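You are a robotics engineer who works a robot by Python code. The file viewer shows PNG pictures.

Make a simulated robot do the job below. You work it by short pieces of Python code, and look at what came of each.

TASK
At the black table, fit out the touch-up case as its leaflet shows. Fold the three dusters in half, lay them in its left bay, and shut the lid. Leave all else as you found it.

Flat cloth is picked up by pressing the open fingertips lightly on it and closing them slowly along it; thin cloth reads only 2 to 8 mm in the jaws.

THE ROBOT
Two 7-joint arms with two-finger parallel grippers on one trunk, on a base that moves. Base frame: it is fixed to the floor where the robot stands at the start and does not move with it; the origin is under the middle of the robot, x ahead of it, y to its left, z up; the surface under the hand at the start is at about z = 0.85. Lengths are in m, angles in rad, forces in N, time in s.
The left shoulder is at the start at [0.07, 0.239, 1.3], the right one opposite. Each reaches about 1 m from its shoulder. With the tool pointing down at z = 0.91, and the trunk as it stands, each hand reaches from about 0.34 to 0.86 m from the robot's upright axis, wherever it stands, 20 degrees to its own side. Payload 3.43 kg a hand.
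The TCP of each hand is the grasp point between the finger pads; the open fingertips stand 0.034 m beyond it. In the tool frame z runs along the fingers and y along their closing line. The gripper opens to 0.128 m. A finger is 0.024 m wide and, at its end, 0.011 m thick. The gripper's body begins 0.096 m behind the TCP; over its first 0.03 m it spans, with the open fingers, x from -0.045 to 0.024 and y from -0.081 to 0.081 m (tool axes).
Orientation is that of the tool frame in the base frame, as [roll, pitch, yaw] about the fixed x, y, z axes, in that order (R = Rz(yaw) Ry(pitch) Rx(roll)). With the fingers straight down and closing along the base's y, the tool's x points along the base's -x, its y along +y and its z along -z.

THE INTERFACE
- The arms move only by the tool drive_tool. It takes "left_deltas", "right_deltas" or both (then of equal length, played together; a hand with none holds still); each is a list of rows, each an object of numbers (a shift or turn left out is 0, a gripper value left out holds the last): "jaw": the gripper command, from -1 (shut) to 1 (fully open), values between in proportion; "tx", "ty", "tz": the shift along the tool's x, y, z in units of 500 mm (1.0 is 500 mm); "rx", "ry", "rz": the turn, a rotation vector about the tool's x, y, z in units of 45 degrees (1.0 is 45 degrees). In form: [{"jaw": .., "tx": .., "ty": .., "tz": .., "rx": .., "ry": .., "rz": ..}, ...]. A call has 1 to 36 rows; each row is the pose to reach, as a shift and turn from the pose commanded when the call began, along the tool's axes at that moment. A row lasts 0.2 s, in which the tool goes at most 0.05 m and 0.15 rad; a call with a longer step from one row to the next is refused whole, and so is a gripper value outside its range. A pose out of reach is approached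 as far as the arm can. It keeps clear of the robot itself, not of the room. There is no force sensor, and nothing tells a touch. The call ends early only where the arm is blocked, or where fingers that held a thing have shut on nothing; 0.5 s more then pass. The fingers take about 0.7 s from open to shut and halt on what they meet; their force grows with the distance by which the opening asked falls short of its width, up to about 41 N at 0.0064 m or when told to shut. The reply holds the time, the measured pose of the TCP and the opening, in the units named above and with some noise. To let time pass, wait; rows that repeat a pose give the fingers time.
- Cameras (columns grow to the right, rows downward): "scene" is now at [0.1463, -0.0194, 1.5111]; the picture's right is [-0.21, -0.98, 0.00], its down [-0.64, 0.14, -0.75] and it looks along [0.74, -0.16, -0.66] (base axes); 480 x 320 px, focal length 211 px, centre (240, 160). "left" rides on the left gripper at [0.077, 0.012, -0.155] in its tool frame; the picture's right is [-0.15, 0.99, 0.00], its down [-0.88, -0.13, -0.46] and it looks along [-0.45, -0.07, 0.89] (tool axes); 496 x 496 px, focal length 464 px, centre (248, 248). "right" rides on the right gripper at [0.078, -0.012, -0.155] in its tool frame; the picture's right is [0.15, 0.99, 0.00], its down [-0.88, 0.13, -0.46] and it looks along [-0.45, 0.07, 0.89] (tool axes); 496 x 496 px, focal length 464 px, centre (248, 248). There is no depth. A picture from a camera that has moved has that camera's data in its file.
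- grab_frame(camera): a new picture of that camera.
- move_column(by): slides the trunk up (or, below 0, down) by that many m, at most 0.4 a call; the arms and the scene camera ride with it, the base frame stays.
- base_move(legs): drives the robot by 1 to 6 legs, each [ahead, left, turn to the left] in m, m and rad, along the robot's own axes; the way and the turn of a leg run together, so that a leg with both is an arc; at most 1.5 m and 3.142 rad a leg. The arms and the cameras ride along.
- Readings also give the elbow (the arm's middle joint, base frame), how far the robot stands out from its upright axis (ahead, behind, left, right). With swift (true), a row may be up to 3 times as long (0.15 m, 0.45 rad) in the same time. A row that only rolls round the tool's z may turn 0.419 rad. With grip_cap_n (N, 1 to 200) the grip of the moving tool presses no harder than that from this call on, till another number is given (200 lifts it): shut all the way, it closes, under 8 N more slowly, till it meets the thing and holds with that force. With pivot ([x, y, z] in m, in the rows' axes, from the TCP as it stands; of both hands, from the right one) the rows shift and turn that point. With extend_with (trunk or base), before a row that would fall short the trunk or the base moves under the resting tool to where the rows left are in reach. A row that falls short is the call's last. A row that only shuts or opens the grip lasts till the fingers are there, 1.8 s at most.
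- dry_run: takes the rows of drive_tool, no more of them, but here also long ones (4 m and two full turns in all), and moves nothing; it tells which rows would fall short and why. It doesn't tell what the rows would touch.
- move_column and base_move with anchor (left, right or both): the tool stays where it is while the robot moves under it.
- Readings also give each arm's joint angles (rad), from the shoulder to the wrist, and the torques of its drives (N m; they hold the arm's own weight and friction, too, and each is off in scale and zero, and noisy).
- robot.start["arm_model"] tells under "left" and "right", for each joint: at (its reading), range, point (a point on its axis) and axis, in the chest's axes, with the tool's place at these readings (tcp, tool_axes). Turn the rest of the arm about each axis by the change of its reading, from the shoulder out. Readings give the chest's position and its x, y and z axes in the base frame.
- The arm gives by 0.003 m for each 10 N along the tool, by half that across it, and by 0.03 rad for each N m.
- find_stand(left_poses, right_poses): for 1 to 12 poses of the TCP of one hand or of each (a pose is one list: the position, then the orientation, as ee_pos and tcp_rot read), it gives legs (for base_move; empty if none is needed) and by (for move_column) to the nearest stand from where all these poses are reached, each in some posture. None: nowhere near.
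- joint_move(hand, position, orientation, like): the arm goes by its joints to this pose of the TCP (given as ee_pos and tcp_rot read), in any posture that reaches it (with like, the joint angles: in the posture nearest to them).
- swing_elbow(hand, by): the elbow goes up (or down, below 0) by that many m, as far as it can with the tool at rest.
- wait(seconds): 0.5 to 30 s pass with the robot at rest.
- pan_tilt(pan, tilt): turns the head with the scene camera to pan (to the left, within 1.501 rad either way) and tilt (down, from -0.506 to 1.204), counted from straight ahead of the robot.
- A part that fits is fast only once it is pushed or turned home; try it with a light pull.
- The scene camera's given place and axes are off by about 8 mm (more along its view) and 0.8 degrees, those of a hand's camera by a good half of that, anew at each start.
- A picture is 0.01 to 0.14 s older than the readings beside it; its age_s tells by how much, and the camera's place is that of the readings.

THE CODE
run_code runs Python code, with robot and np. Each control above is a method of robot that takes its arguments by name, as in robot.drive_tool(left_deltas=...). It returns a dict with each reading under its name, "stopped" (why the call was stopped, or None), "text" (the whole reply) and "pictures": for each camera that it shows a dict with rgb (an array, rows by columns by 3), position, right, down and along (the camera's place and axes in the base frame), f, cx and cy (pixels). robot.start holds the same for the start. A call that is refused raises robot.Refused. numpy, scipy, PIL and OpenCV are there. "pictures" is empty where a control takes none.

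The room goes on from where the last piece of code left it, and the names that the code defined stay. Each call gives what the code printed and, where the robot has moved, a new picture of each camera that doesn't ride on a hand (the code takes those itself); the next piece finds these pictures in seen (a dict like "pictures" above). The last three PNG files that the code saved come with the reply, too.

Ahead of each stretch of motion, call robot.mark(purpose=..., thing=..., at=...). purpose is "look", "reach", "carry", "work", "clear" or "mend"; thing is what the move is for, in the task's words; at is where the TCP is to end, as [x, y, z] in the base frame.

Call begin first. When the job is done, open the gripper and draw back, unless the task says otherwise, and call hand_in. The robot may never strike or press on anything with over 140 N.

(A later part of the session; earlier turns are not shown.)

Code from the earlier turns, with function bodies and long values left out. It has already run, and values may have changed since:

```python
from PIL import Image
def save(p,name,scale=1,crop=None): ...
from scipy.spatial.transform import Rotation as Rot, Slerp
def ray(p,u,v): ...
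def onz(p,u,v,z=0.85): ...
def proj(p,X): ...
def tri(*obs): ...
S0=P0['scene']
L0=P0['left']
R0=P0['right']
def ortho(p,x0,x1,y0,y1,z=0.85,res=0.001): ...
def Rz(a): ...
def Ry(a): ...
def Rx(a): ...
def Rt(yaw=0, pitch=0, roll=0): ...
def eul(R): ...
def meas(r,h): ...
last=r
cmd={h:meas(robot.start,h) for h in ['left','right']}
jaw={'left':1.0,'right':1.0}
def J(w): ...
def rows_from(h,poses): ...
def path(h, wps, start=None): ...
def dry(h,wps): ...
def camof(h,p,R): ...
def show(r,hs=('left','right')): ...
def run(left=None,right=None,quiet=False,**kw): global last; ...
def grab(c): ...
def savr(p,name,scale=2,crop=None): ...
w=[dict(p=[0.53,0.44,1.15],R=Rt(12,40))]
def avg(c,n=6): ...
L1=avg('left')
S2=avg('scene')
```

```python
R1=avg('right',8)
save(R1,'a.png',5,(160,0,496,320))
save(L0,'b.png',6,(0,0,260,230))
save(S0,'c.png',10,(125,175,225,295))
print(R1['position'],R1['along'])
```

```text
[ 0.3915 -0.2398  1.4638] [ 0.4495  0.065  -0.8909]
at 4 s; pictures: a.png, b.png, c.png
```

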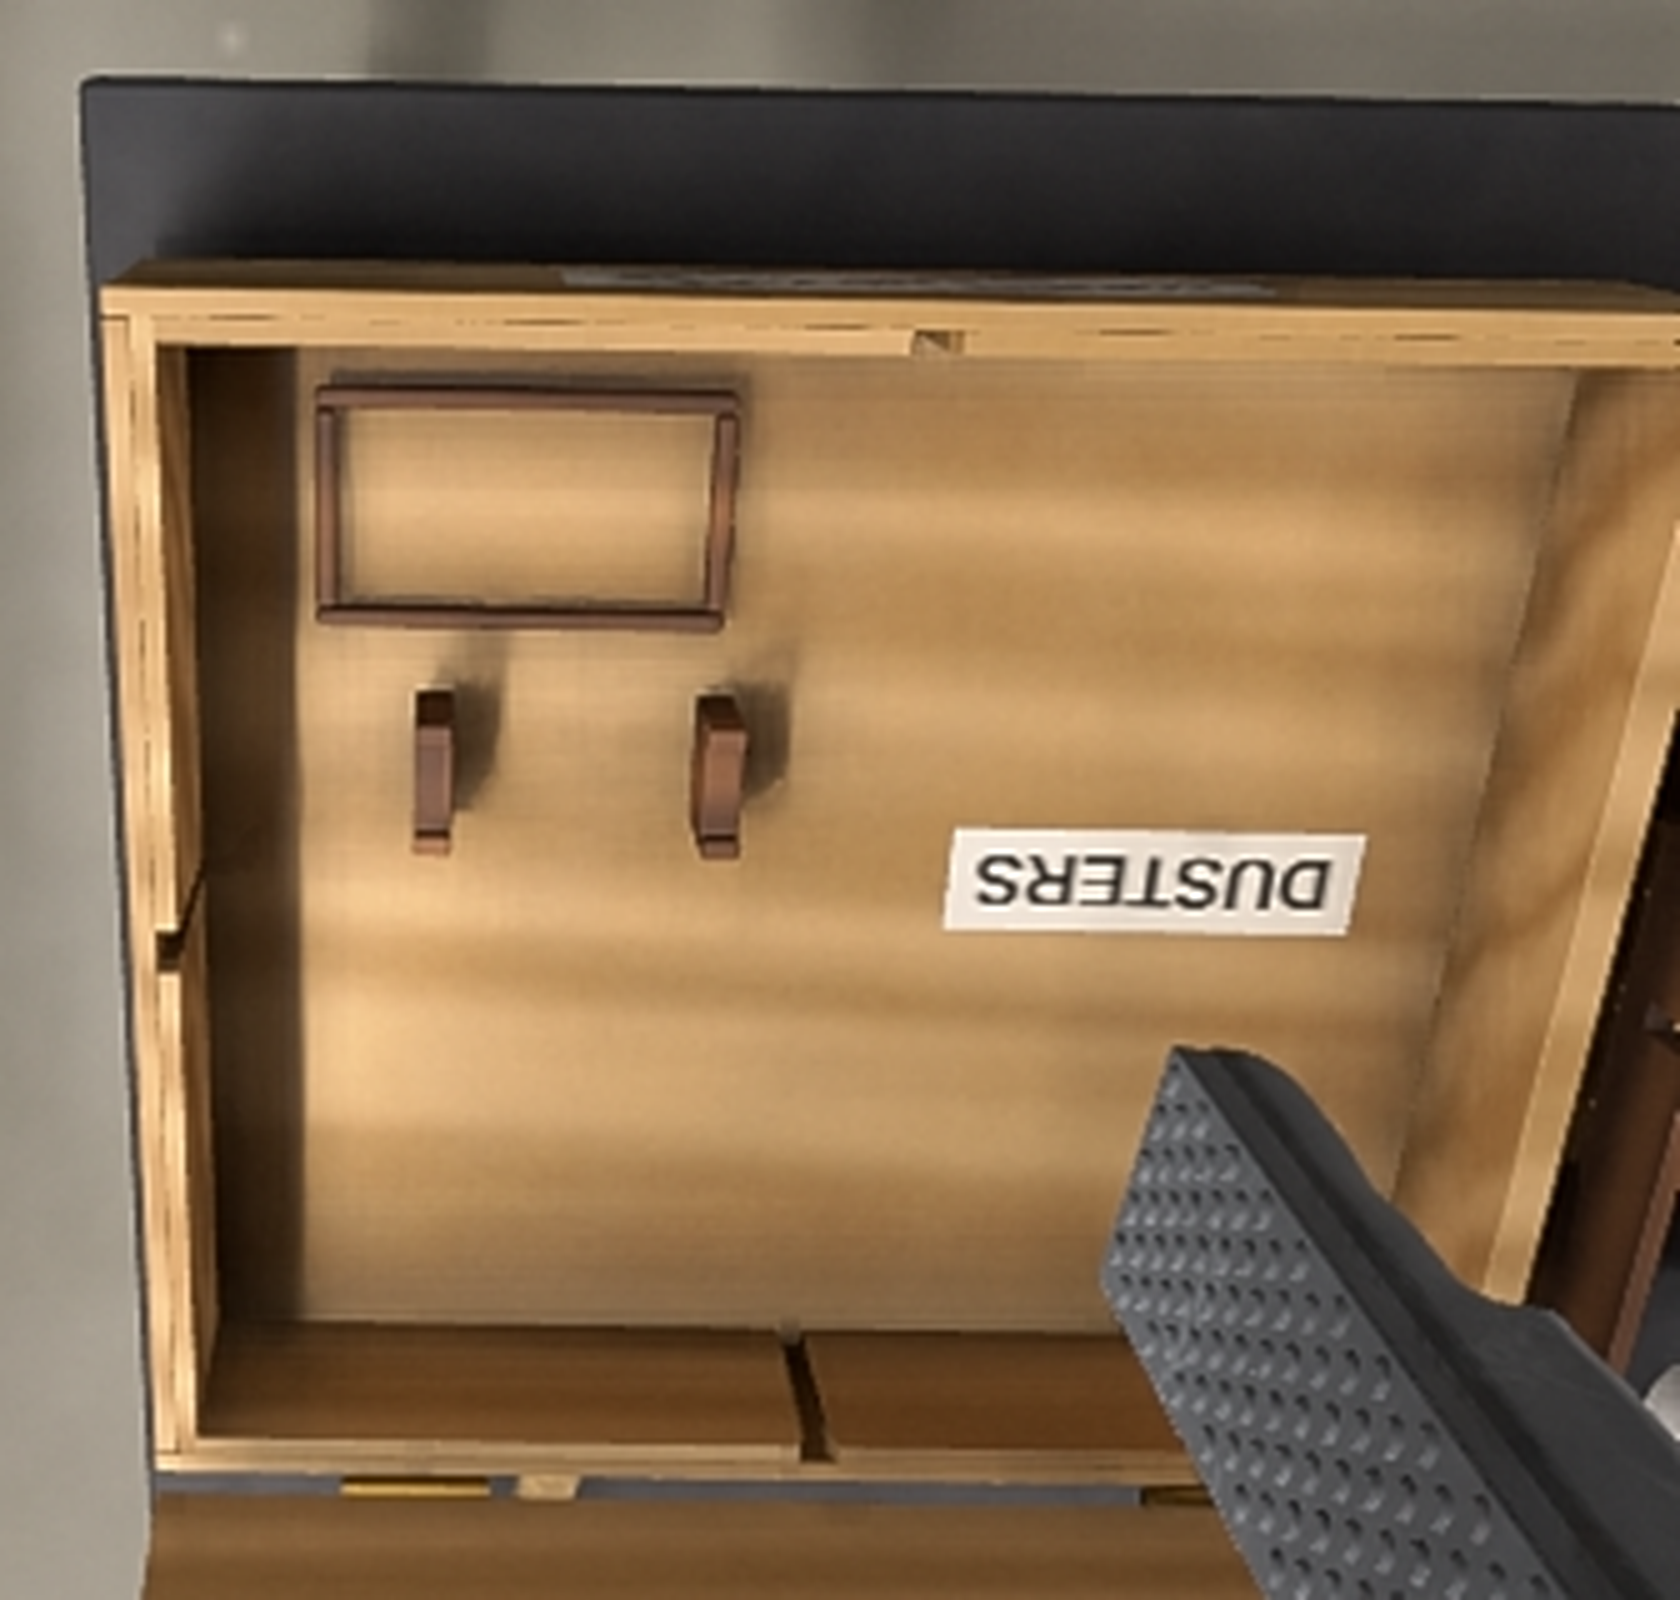

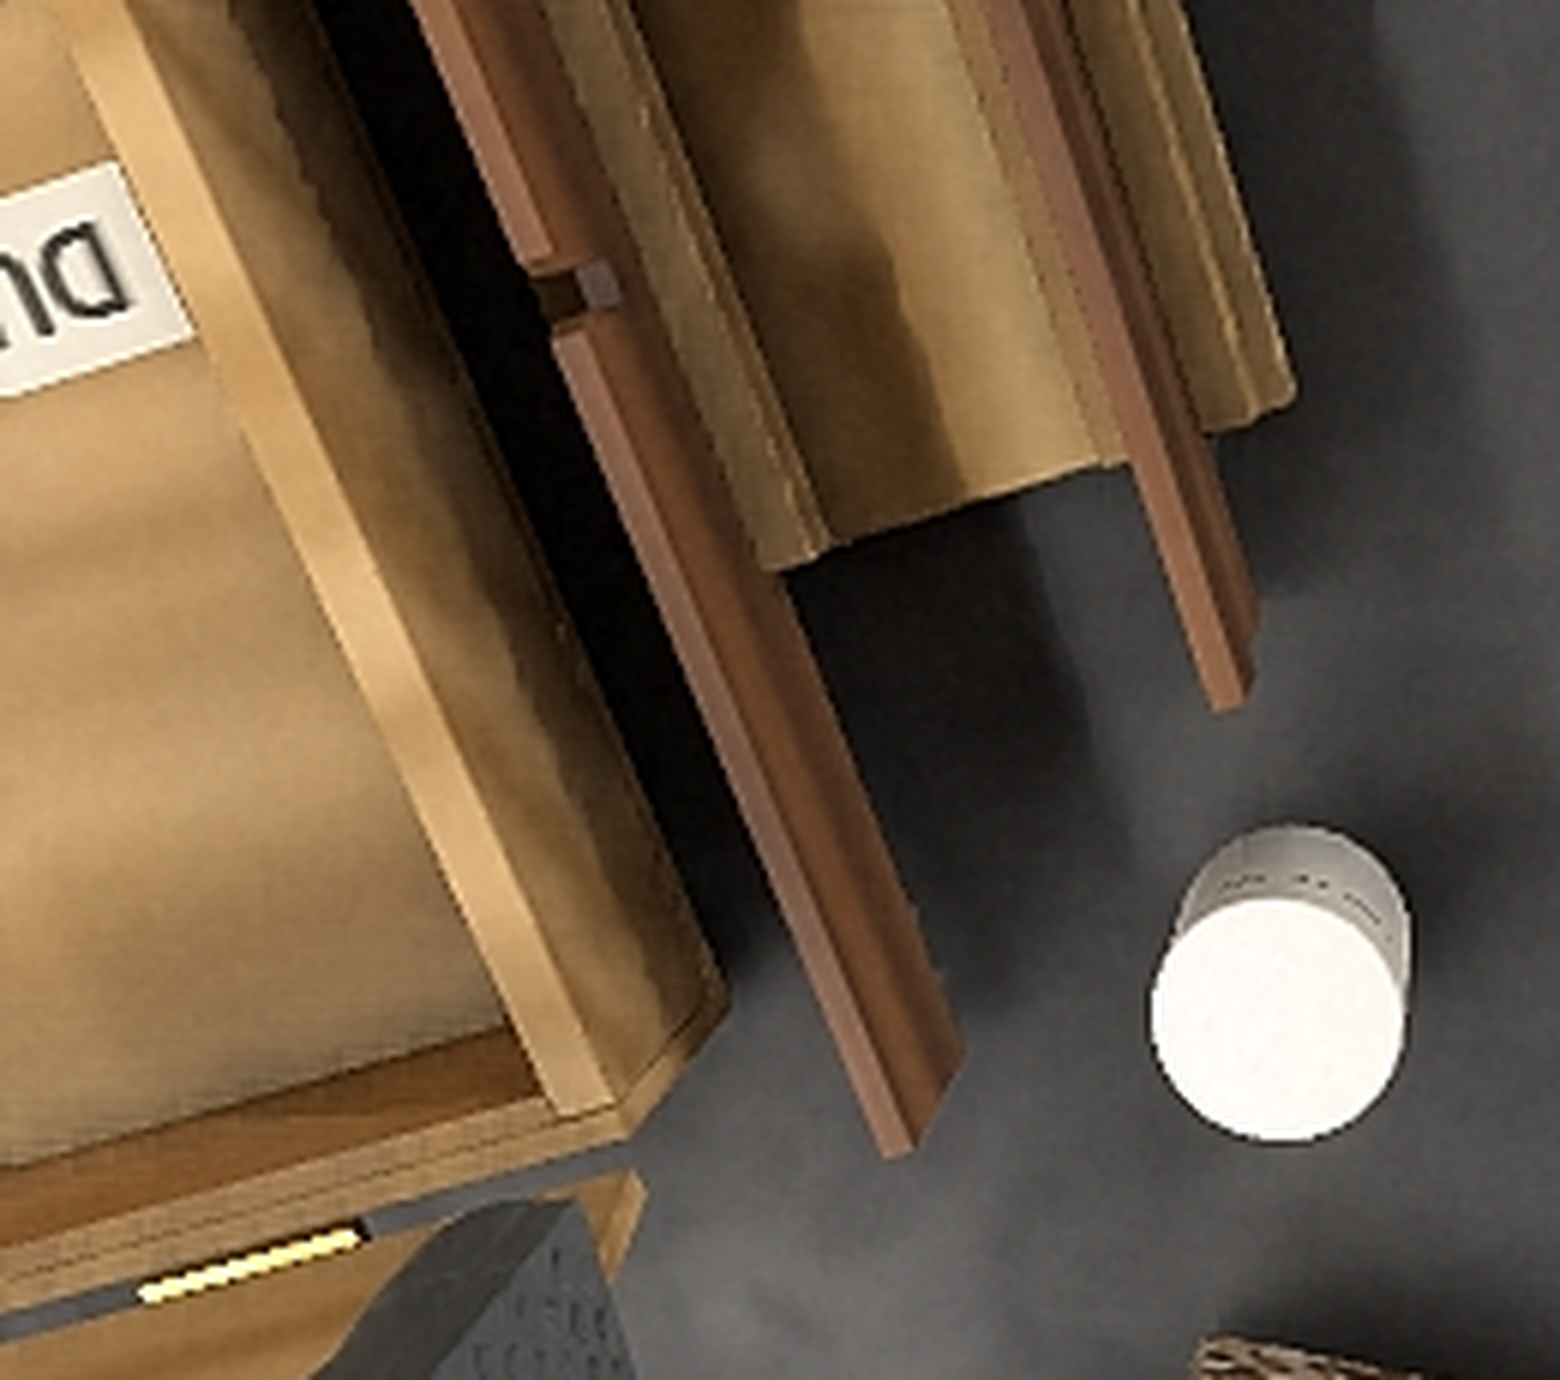

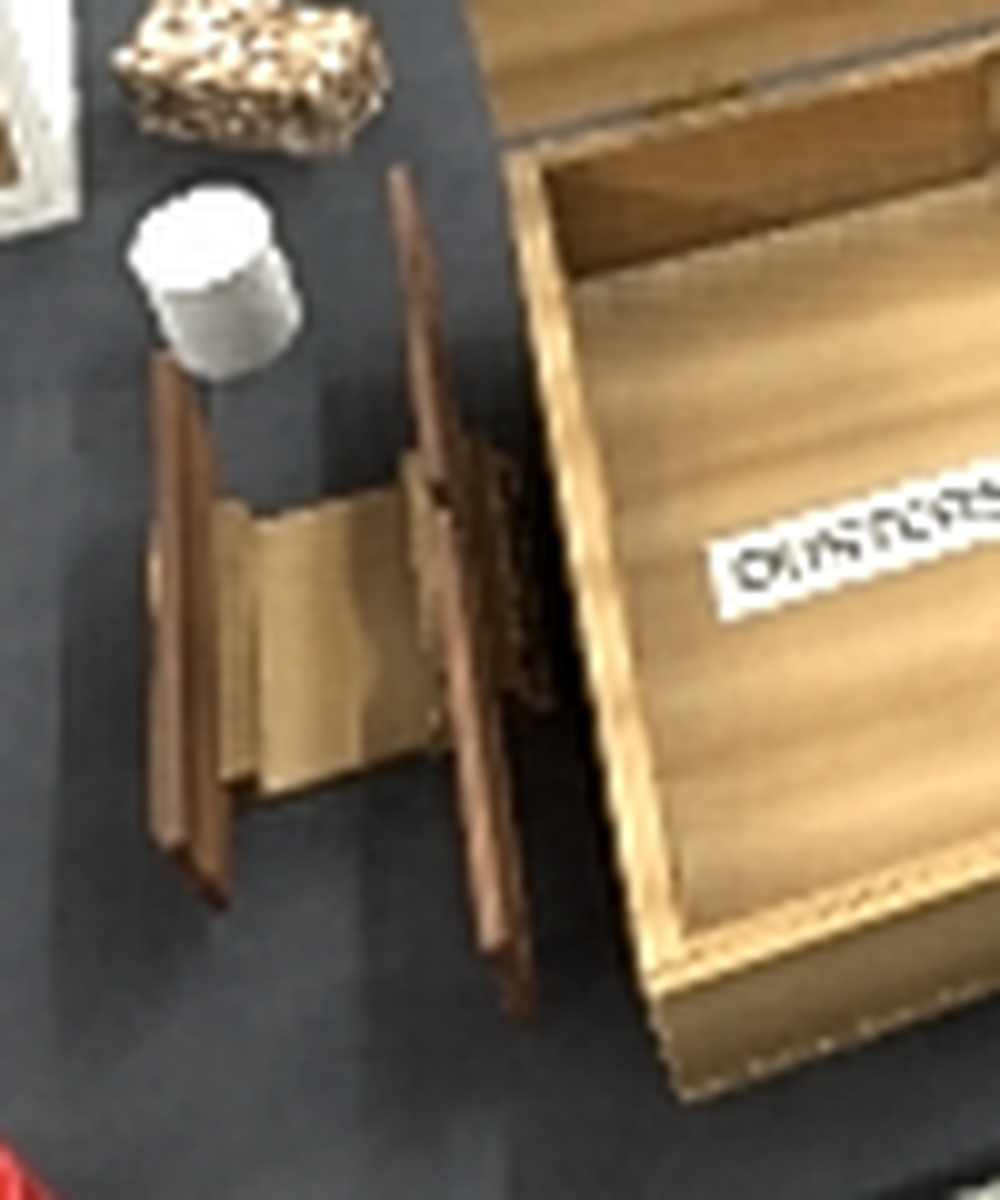

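```python
robot.mark(purpose="reach",thing="long divider",at=[0.56,0.135,0.92])
w=[dict(p=[0.50,0.29,1.12],R=Rt(5,0,-14))]
c=camof('left',np.array(w[0]['p']),w[0]['R']);print(proj(c,[[0.40,0.10,0.9],[0.71,0.15,0.9],[0.45,0.19,0.9],[0.65,0.22,0.9]]))
run(left=w)
L2=avg('left');save(L2,'l.png',3)
```

```text
[[ 68.7059 -17.6663]
 [181.7251 314.271 ]
 [186.2058  47.4397]
 [241.4597 270.6719]]
t 6.6 stopped: None
left pos [0.499  0.2906 1.1209] err [-0.001   0.0006  0.0009] roterr [-0.004 -0.    -0.   ] grip 0.1279 elbow [0.2791, 0.611, 1.351] 
   q [1.841, 1.121, -1.754, 2.128, 1.815, -1.347, 1.068] tq [19.25, -3.48, 12.83, -1.89, 0.05, 0.56, -0.06]
at 7 s; pictures: scene, l.png
```

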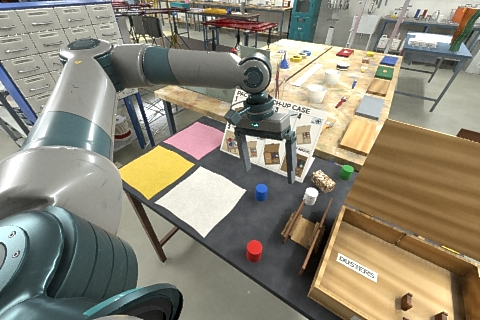

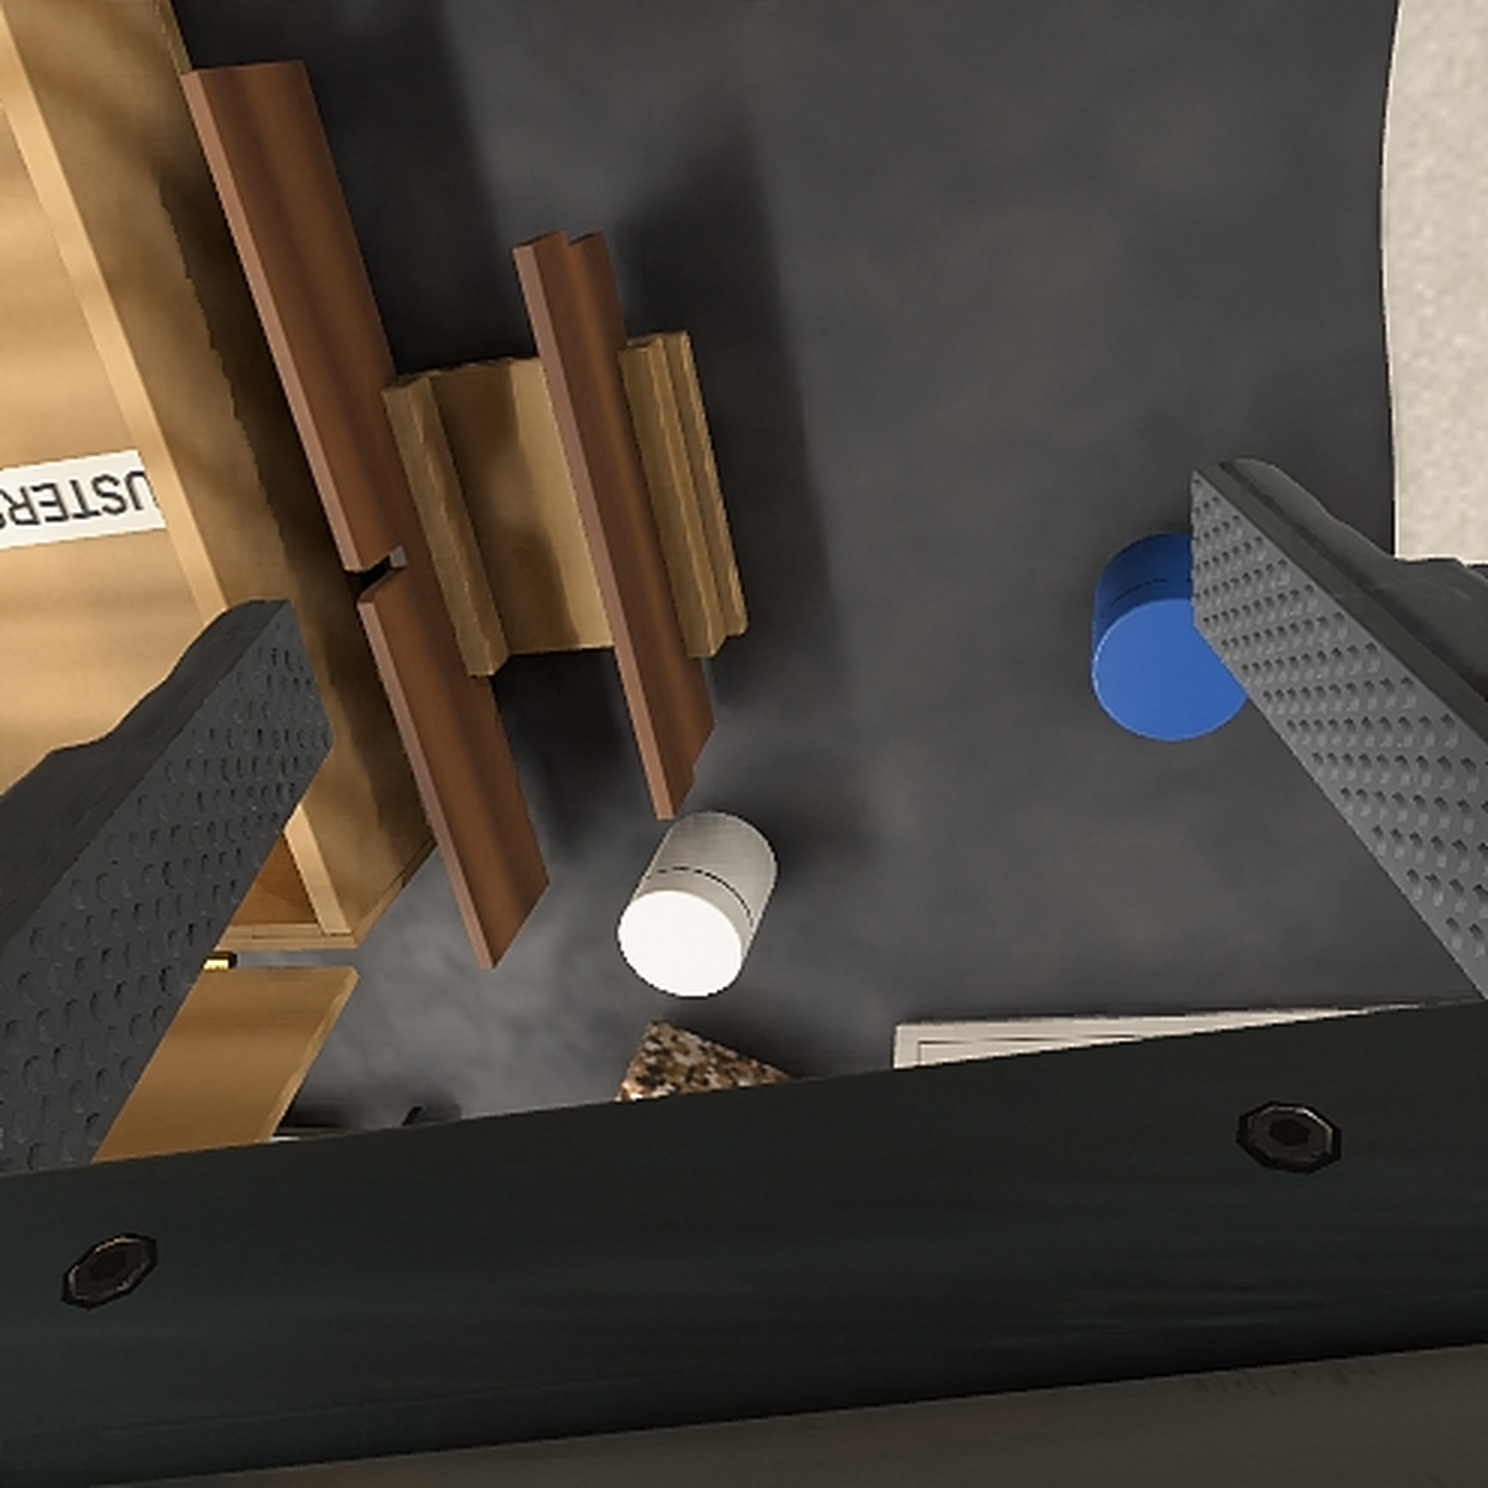

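```python
far,e=tri((L0,897/6,1157/6),(L2,487/3,967/3));print(far,e)
print(tri((L0,570/6,340/6),(L2,365/3,604/3)),tri((L0,1227/6,711/6),(L2,666/3,819/3)))
near=onz(L2,190/3,73/3,far[2]);print(near,np.linalg.norm(far-near),np.degrees(np.arctan2(*(far-near)[[1,0]])))
print(tri((L0,628/6,1136/6),(L2,358/3,946/3)))
print(tri((L0,560/2,406/2),(L2,897/3,1024/3),(L1,496-1383/3,496-1227/3)))
```

```text
[0.714  0.1313 0.9121] [0.0, 0.0]
(array([0.5765, 0.1137, 0.9126]), [0.0003, 0.0003]) (array([0.6469, 0.2034, 0.9119]), [0.0002, 0.0002])
[0.4274 0.0943 0.9121] 0.28902927447965193 7.345946854197895
(array([0.6991, 0.0911, 0.9259]), [0.0003, 0.0003])
(array([0.7682, 0.267 , 0.8555]), [0.0003, 0.0006, 0.0005])
at 7 s; pictures: none, as the robot has not moved
```

```python
run(left=[dict(p=[0.575,0.1135,1.05],R=Rt(7.35))])
L3=avg('left');save(L3,'l.png',3)
```

```text
t 8.2 stopped: None
left pos [0.5739 0.1132 1.0509] err [-0.0011 -0.0003  0.0009] roterr [-0.002 -0.002 -0.004] grip 0.1279 elbow [0.454, 0.422, 1.362] 
   q [1.756, 0.513, -1.854, 1.861, 1.669, -1.346, 1.447] tq [27.57, -0.75, 13.13, -1.34, -0.07, 0.23, -0.12]
at 8 s; pictures: scene, l.png
```

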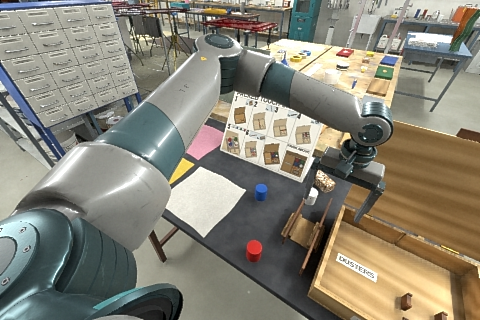

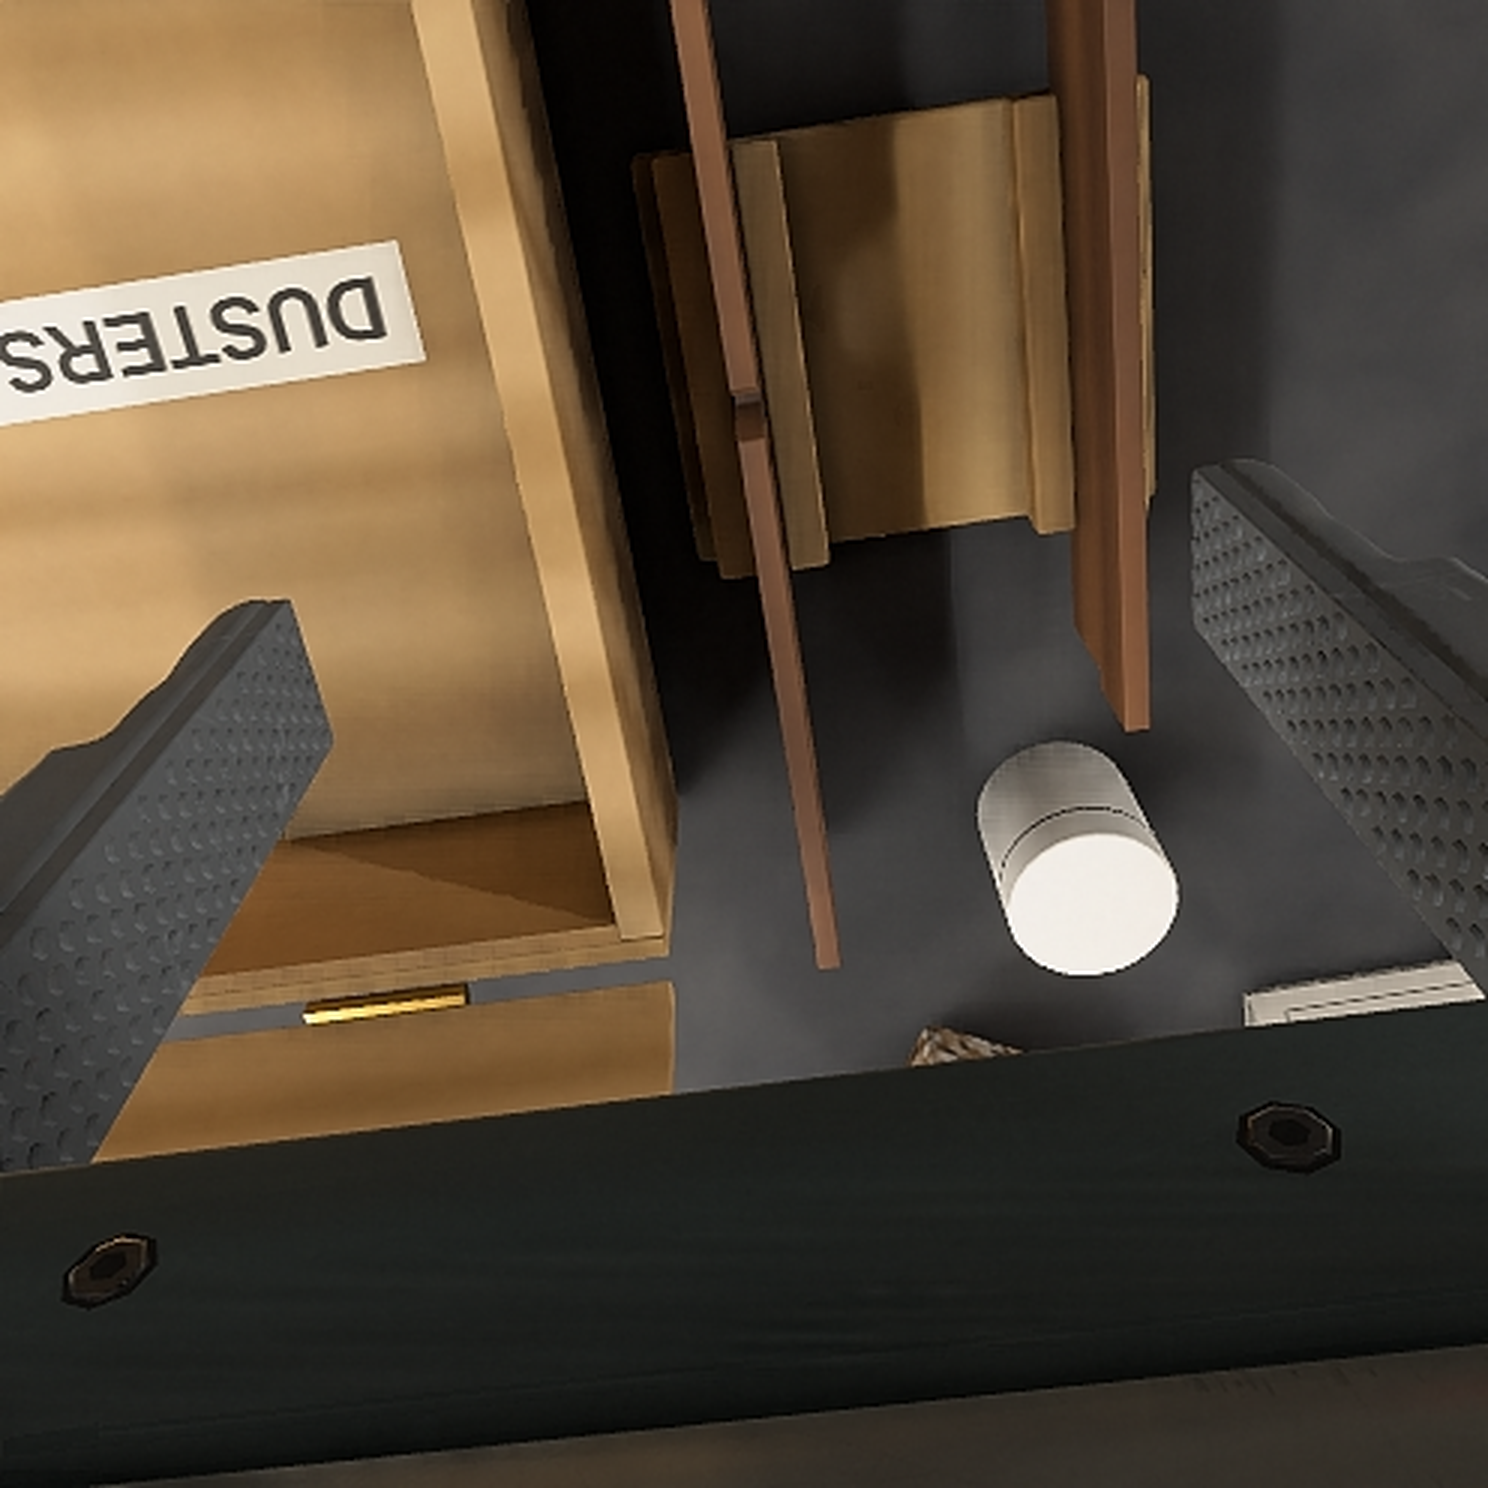

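```python
from scipy.optimize import least_squares
def Rc(p): return np.stack([p['right'],p['down'],p['along']],1)
def orth(M):
    U,_,V=np.linalg.svd(M);return U@V
# nominal camera in tool frame from readings
def camtool(h,n=12):
    T=[];Rs=[]
    for _ in range(n):
        r=robot.grab_frame(camera=h);p=r['pictures'][h]
        if h+'_ee_pos' not in r: print(r.keys());return
        P_,R_=meas(r,h);T.append(R_.T@(p['position']-P_));Rs.append(R_.T@Rc(p))
    return np.mean(T,0),orth(np.mean(Rs,0)),np.std(T,0)
print(camtool('left'));print(camtool('right'))
for h,p in (('left',L0),('right',R0)):
    P_,R_=meas(robot.start,h);print(R_.T@(p['position']-P_),R_.T@Rc(p))
save(L3,'a.png',10,(60,180,140,270));save(L3,'b.png',10,(380,135,460,225))
```

```text
dict_keys(['stopped', 'text', 'taken', 'pictures'])
None
dict_keys(['stopped', 'text', 'taken', 'pictures'])
None
[ 0.0768  0.0115 -0.1558] [[-0.1477 -0.88   -0.4514]
 [ 0.9891 -0.1306 -0.0691]
 [ 0.0018 -0.4565  0.8897]]
[ 0.0777 -0.0116 -0.1556] [[ 0.1457 -0.8799 -0.4523]
 [ 0.9893  0.1299  0.066 ]
 [ 0.0006 -0.457   0.8894]]
at 8 s; pictures: a.png, b.png
```

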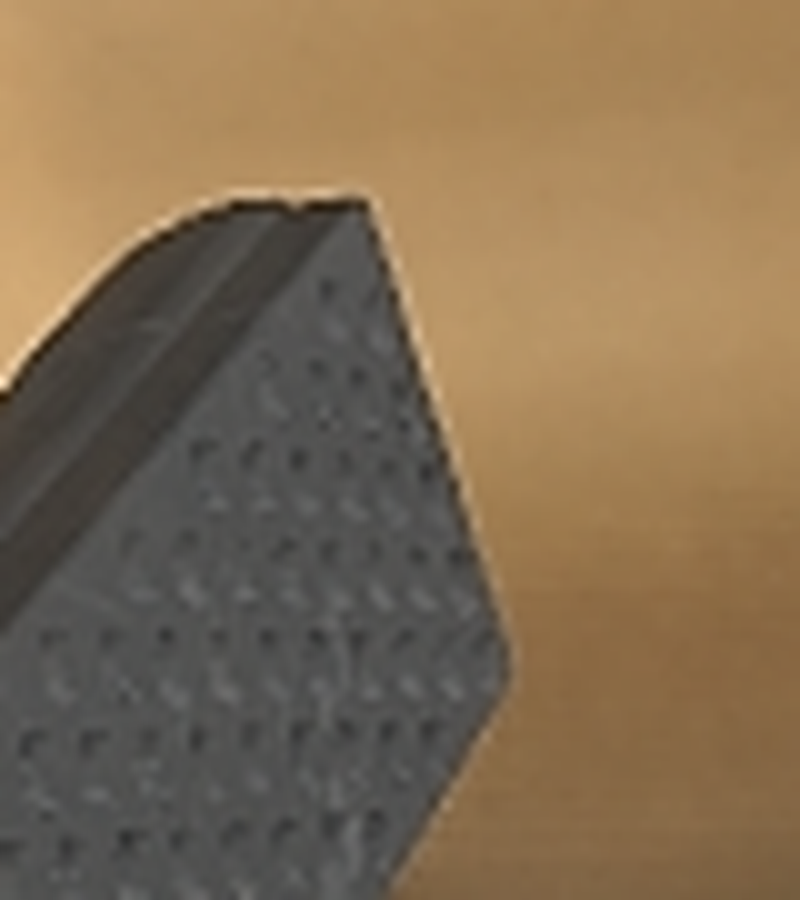

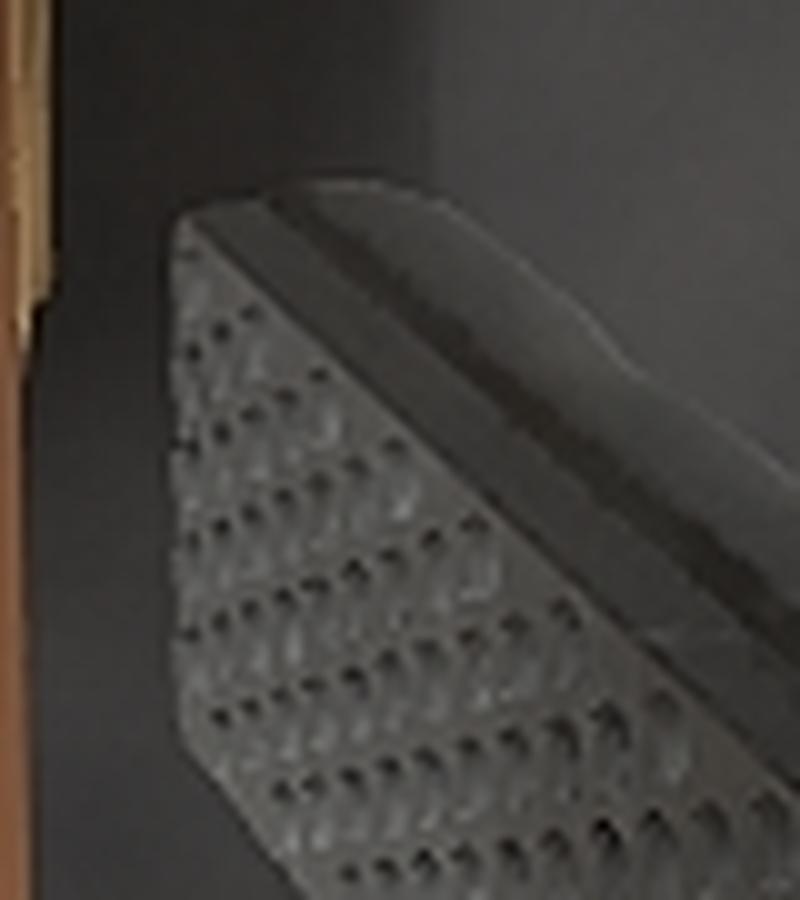

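```python
NOM={'left':(np.array([0.0770,0.0117,-0.1555]),orth(np.array([[-0.1472,-0.880,-0.4514],[0.9891,-0.1308,-0.0675],[0.0,-0.4563,0.8898]]))),
     'right':(np.array([0.0777,-0.0117,-0.1555]),orth(np.array([[0.1455,-0.8803,-0.4515],[0.9893,0.1298,0.066],[0.0,-0.4565,0.8897]])))}
IM={'L0':(L0,'left'),'L1':(L1,'left'),'L2':(L2,'left'),'L3':(L3,'left'),'R1':(R1,'right'),'S0':(S0,'scene'),'S2':(S2,'scene')}
OBS={}
def ob(name,**k):
    OBS.setdefault(name,{}).update({i:np.array(v,float) for i,v in k.items()})
def s(u,v,k,x0=0,y0=0): return (x0+u/k,y0+v/k)
ob('A',L0=s(897,1157,6),L2=s(487,967,3),L3=s(828,967,3),S0=s(399,168,10,125,175),S2=s(792,650,6,200,90))
ob('B',L0=s(1227,711,6),L2=s(666,819,3),L3=s(1137,730,3))
ob('cBL',L0=s(628,1136,6),L2=s(358,946,3),L3=s(667,956,3),S0=s(507,155,10,125,175),S2=s(864,688,6,200,90))
ob('D',L0=s(560,406,2),L2=s(897,1024,3),L3=s(1244,994,3),L1=(496-1383/3,496-1227/3),S2=s(615,553,6,200,90))
ob('E',L0=s(117,160,6),L3=s(398,239,3),R1=s(1367,835,5,160),S0=s(722,620,10,125,175),S2=s(822,1020,6,200,90))
ob('F',L3=s(427,360,3),R1=s(1346,936,5,160),S0=s(706,540,10,125,175),S2=s(833,980,6,200,90))
ob('white',L0=s(1277,1020,6),L2=s(680,943,3),L3=s(1092,903,3),S0=s(203,237,10,125,175),S2=s(673,614,6,200,90))
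ob('H',L0=s(570,340,6),L2=s(365,604,3),L3=s(750,441,3))
ob('An',L2=s(190,73,3),S0=s(493,948,10,125,175),S2=s(613,1080,6,200,90))
ob('lab3',R1=s(955,828,5,160),S2=s(1062,1152,6,200,90))
ob('lab4',R1=s(943,929,5,160),S2=s(1068,1103,6,200,90))
ob('cFR',R1=s(102,286,5,160),S0=s(927,696,3))
ob('cBR',R1=s(157,1470,5,160),S0=s(800,506,3))
ob('blue',L0=s(705,63,2),L2=s(1171,669,3),S0=s(271,705,3),S2=s(371,586,6,200,90))
ob('green',L0=s(404,688,2),S0=s(492,475,3),S2=s(889,470,6,200,90))
ob('red',S0=s(356,891,3),S2=s(329,935,6,200,90))
ob('leafBL',L1=(496-175/3,496-1383/3),S2=s(120,357,6,200,90))
ob('leafTR',L1=(496-1246/3,496-402/3),S2=s(768,131,6,200,90),S0=s(330,362,3))
FING={'left':[((1,-1),(96.6,199.7)),((-1,-1),(111.8,247.8)),((1,1),(397.0,155.8)),((-1,1),(397.5,207.5))],
      'right':[((1,1),s(1174,1045,5,160)),((-1,1),s(1099,1283,5,160)),((1,-1),s(192,333,2)),((-1,-1),s(193,440,2))]}
CAL={c:np.zeros(6) for c in ['left','right','scene']}
def corr(p,c,d=None,e=None):
    d=CAL[c] if d is None else d
    R=orth(Rc(p));q=dict(p);pos=np.array(p['position'])+R@d[:3];R2=R@Rot.from_rotvec(d[3:]).as_matrix()
    if e is not None: pos=pos+e[:3];R2=Rot.from_rotvec(e[3:]).as_matrix()@R2
    q.update(position=pos,right=R2[:,0],down=R2[:,1],along=R2[:,2]);return q
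def toolcam(h,d=None):
    t,R=NOM[h];return corr(dict(position=t,right=R[:,0],down=R[:,1],along=R[:,2],f=464.4,cx=248.,cy=248.),h,d)
EXTRA=[]
def BA(verbose=True):
    global PTS,CI
    names=[n for n in OBS if len(OBS[n])>=2];ims=list(IM);cams=['left','right','scene']
    X0=[tri(*[(corr(*IM[i]),*uv) for i,uv in OBS[n].items()])[0] for n in names]
    x0=np.concatenate([np.concatenate([CAL[c] for c in cams]),[0.012,0.034],np.zeros(6*len(ims)),np.ravel(X0)])
    def un(x):
        return {c:x[6*i:6*i+6] for i,c in enumerate(cams)},x[18:20],{n:x[20+6*i:26+6*i] for i,n in enumerate(ims)},dict(zip(names,x[20+6*len(ims):].reshape(-1,3)))
    def f(x,rep=False):
        C,fg,E,X=un(x);r=[]
        ci={i:corr(IM[i][0],IM[i][1],C[IM[i][1]],E[i]) for i in ims}
        for n in names:
            for i,uv in OBS[n].items():
                e=proj(ci[i],X[n])-uv;r+=list(e/0.45)
                if rep and np.abs(e).max()>0.8: print('res',n,i,e)
        for h in FING:
            tc=toolcam(h,C[h])
            for (sx,sy),uv in FING[h]:
                e=proj(tc,[sx*fg[0],sy*0.06395,fg[1]])-uv;r+=list(e/0.7)
                if rep: print('fing',h,e)
        r+=[(fg[0]-0.012)/0.001,(fg[1]-0.034)/0.0007]
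        for c in cams: r+=list(C[c]/np.array([.003,.003,.004,.006,.006,.006])/(2 if c=='scene' else 1))
        for i in ims: r+=list(E[i]/np.array([.0005]*3+[.001]*3)/(2 if IM[i][1]=='scene' else 1))
        for g in EXTRA: r+=list(g(C,X))
        return np.array(r)
    sol=least_squares(f,x0,loss='soft_l1',x_scale=0.001)
    C,fg,E,X=un(sol.x);CAL.update(C);PTS=X
    CI={i:corr(IM[i][0],IM[i][1],C[IM[i][1]],E[i]) for i in ims}
    if verbose:
        f(sol.x,True);print(C,fg,sol.cost)
        for n in names: print(n,X[n])
BA()
```

```text
res E S2 [-0.9716  0.2083]
res An S2 [ 0.7403 -1.1098]
fing left [ 0.1779 -0.0974]
fing left [0.4455 0.2262]
fing left [-0.2317 -0.4594]
fing left [-0.2532  0.6562]
fing right [ 0.0677 -0.0978]
fing right [ 0.1061 -0.2015]
fing right [0.0536 1.15  ]
fing right [-0.1748 -0.6792]
{'left': array([ 0.0001,  0.0035,  0.0028,  0.0063, -0.0014,  0.0042]), 'right': array([ 0.0018, -0.0026,  0.0017, -0.0055, -0.0005,  0.0012]), 'scene': array([ 0.0018, -0.0035,  0.012 ,  0.0116,  0.0079, -0.002 ])} [0.0118 0.0334] 29.853732579603054
A [0.7137 0.1316 0.9126]
B [0.6473 0.2036 0.9128]
cBL [0.6992 0.0915 0.9263]
D [0.7705 0.266  0.8524]
E [0.5408 0.0327 0.862 ]
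F [0.5687 0.036  0.8621]
white [0.7023 0.2005 0.903 ]
H [0.5771 0.1141 0.9124]
An [0.4287 0.0937 0.9097]
lab3 [ 0.5537 -0.0773  0.8655]
lab4 [ 0.5819 -0.0734  0.8637]
cFR [ 0.4462 -0.3032  0.9295]
cBR [ 0.7447 -0.2654  0.9262]
blue [0.5929 0.3522 0.9033]
green [0.921 0.146 0.907]
red [0.4007 0.236  0.89  ]
leafBL [0.6814 0.6664 0.875 ]
leafTR [0.9142 0.2914 1.1153]
at 8 s; pictures: none, as the robot has not moved
```

```python
zt=0.9125
n1=onz(CI['L3'],742/3,390/3,zt);n2=onz(CI['L3'],750/3,441/3,zt);print(n1,n2,np.linalg.norm(n1-n2))
e1=onz(CI['L3'],672/3,0,zt);e2=onz(CI['L3'],707/3,0,zt);print('thick',np.linalg.norm(e1-e2))
An=onz(CI['L2'],190/3,73/3,zt);A=onz(CI['L3'],828/3,967/3,zt);print(An,A,np.linalg.norm(A-An),(A+An)/2)
dv=(A-An)/np.linalg.norm(A-An);ya=np.degrees(np.arctan2(dv[1],dv[0]));print(ya)
nc=(n1+n2)/2
g=nc+0.022*dv;g[2]=0.919;print(g)
robot.mark(purpose="reach",thing="long divider",at=g.tolist())
run(left=[dict(p=g+[0,0,0.06],R=Rt(ya),j=J(0.032),n=4),dict(p=g,n=3)])
L4=avg('left');save(L4,'l.png',3)
```

```text
[0.5662 0.1126 0.9125] [0.577  0.1141 0.9125] 0.010905905726932482
thick 0.006502159256273265
[0.4288 0.0955 0.9125] [0.7139 0.1316 0.9125] 0.2873871182145216 [0.5713 0.1136 0.9125]
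7.226170880170548
[0.5934 0.1161 0.919 ]
t 10.8 stopped: None
left pos [0.5925 0.1167 0.9193] err [-0.0009  0.0006  0.0003] roterr [-0.004  0.004  0.003] grip 0.0317 elbow [0.465, 0.407, 1.28] 
   q [1.552, 0.471, -1.934, 1.726, 1.491, -1.21, 1.396] tq [29.24, 0.16, 12.55, -0.39, 0.13, 0.18, -0.08]
at 11 s; pictures: scene, l.png
```

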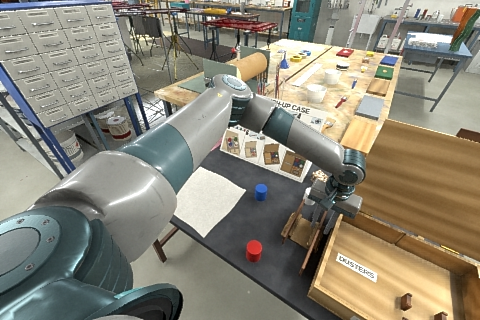

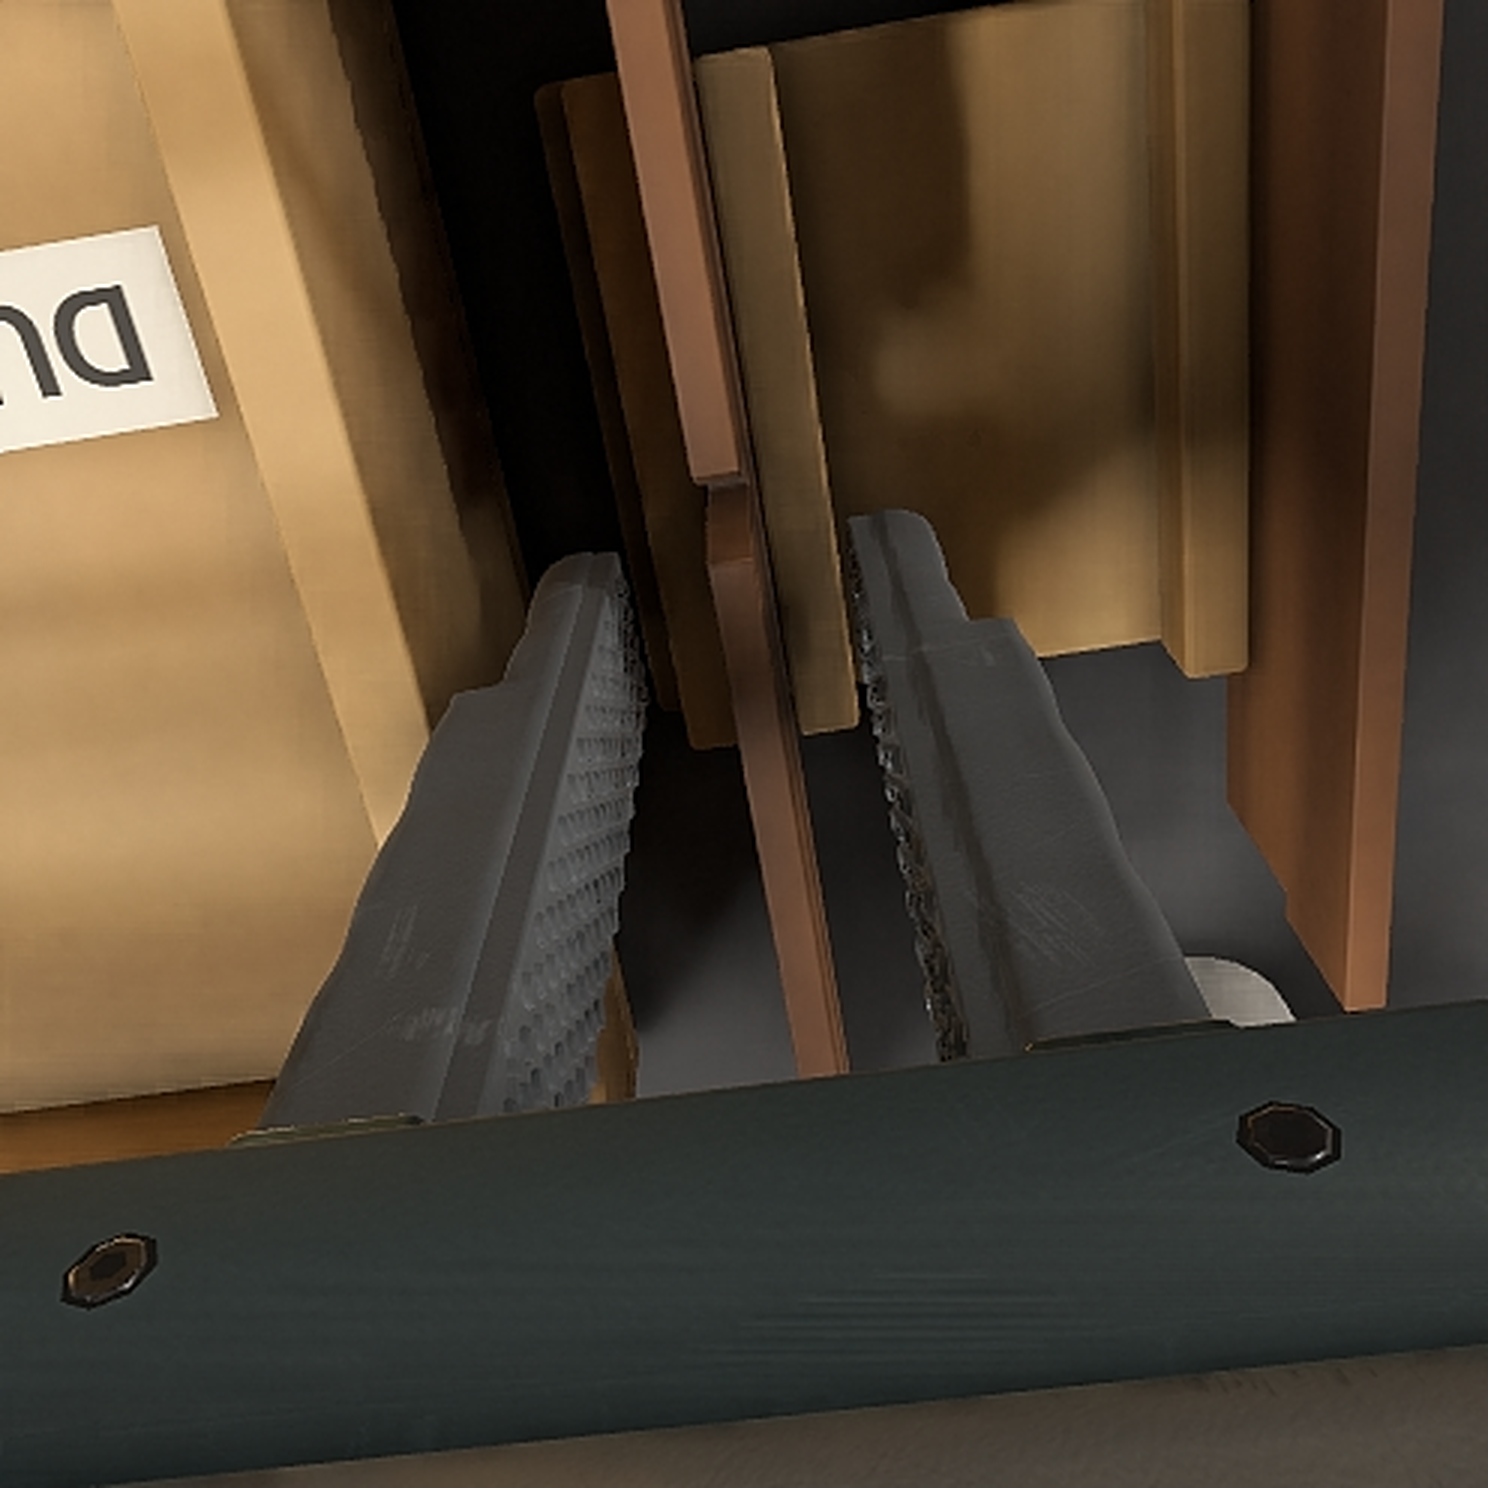

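```python
IM['L4']=(L4,'left')
ob('E',L4=s(158,226,3));ob('F',L4=s(219,416,3));ob('B',L4=s(1365,1007,3));ob('H',L4=s(730,566,3))
ob('Hn',L3=s(742,390,3),L4=s(717,476,3))
run(left=[dict(j=-1,n=2)])
L5=avg('left',3)
robot.mark(purpose="carry",thing="long divider",at=[0.60,-0.095,0.92])
run(left=[dict(p=g+[0,0,0.035],v=0.02),dict(p=g+[-0.01,-0.003,0.10]),dict(p=[0.505,0.0,1.13])])
L6=avg('left');save(L5,'a.png',2);save(L6,'l.png',3)
```

```text
t 11.5 stopped: None
left pos [0.5923 0.1167 0.9196] err [-0.0011  0.0006  0.0006] roterr [0.002 0.    0.003] grip 0.0053 elbow [0.465, 0.408, 1.28] 
   q [1.552, 0.476, -1.932, 1.733, 1.485, -1.204, 1.4] tq [28.44, -0.06, 11.91, -0.49, 0.37, -0.03, -0.05]
t 13.8 stopped: None
left pos [0.5041 0.0007 1.1305] err [-0.0009  0.0007  0.0005] roterr [-0.004 -0.     0.001] grip 0.0053 elbow [0.473, 0.334, 1.416] 
   q [1.864, 0.298, -1.733, 1.929, 1.808, -1.41, 1.714] tq [26.52, 0.6, 13.03, -2.67, 0.04, 0.29, -0.05]
at 14 s; pictures: scene, a.png, l.png
```

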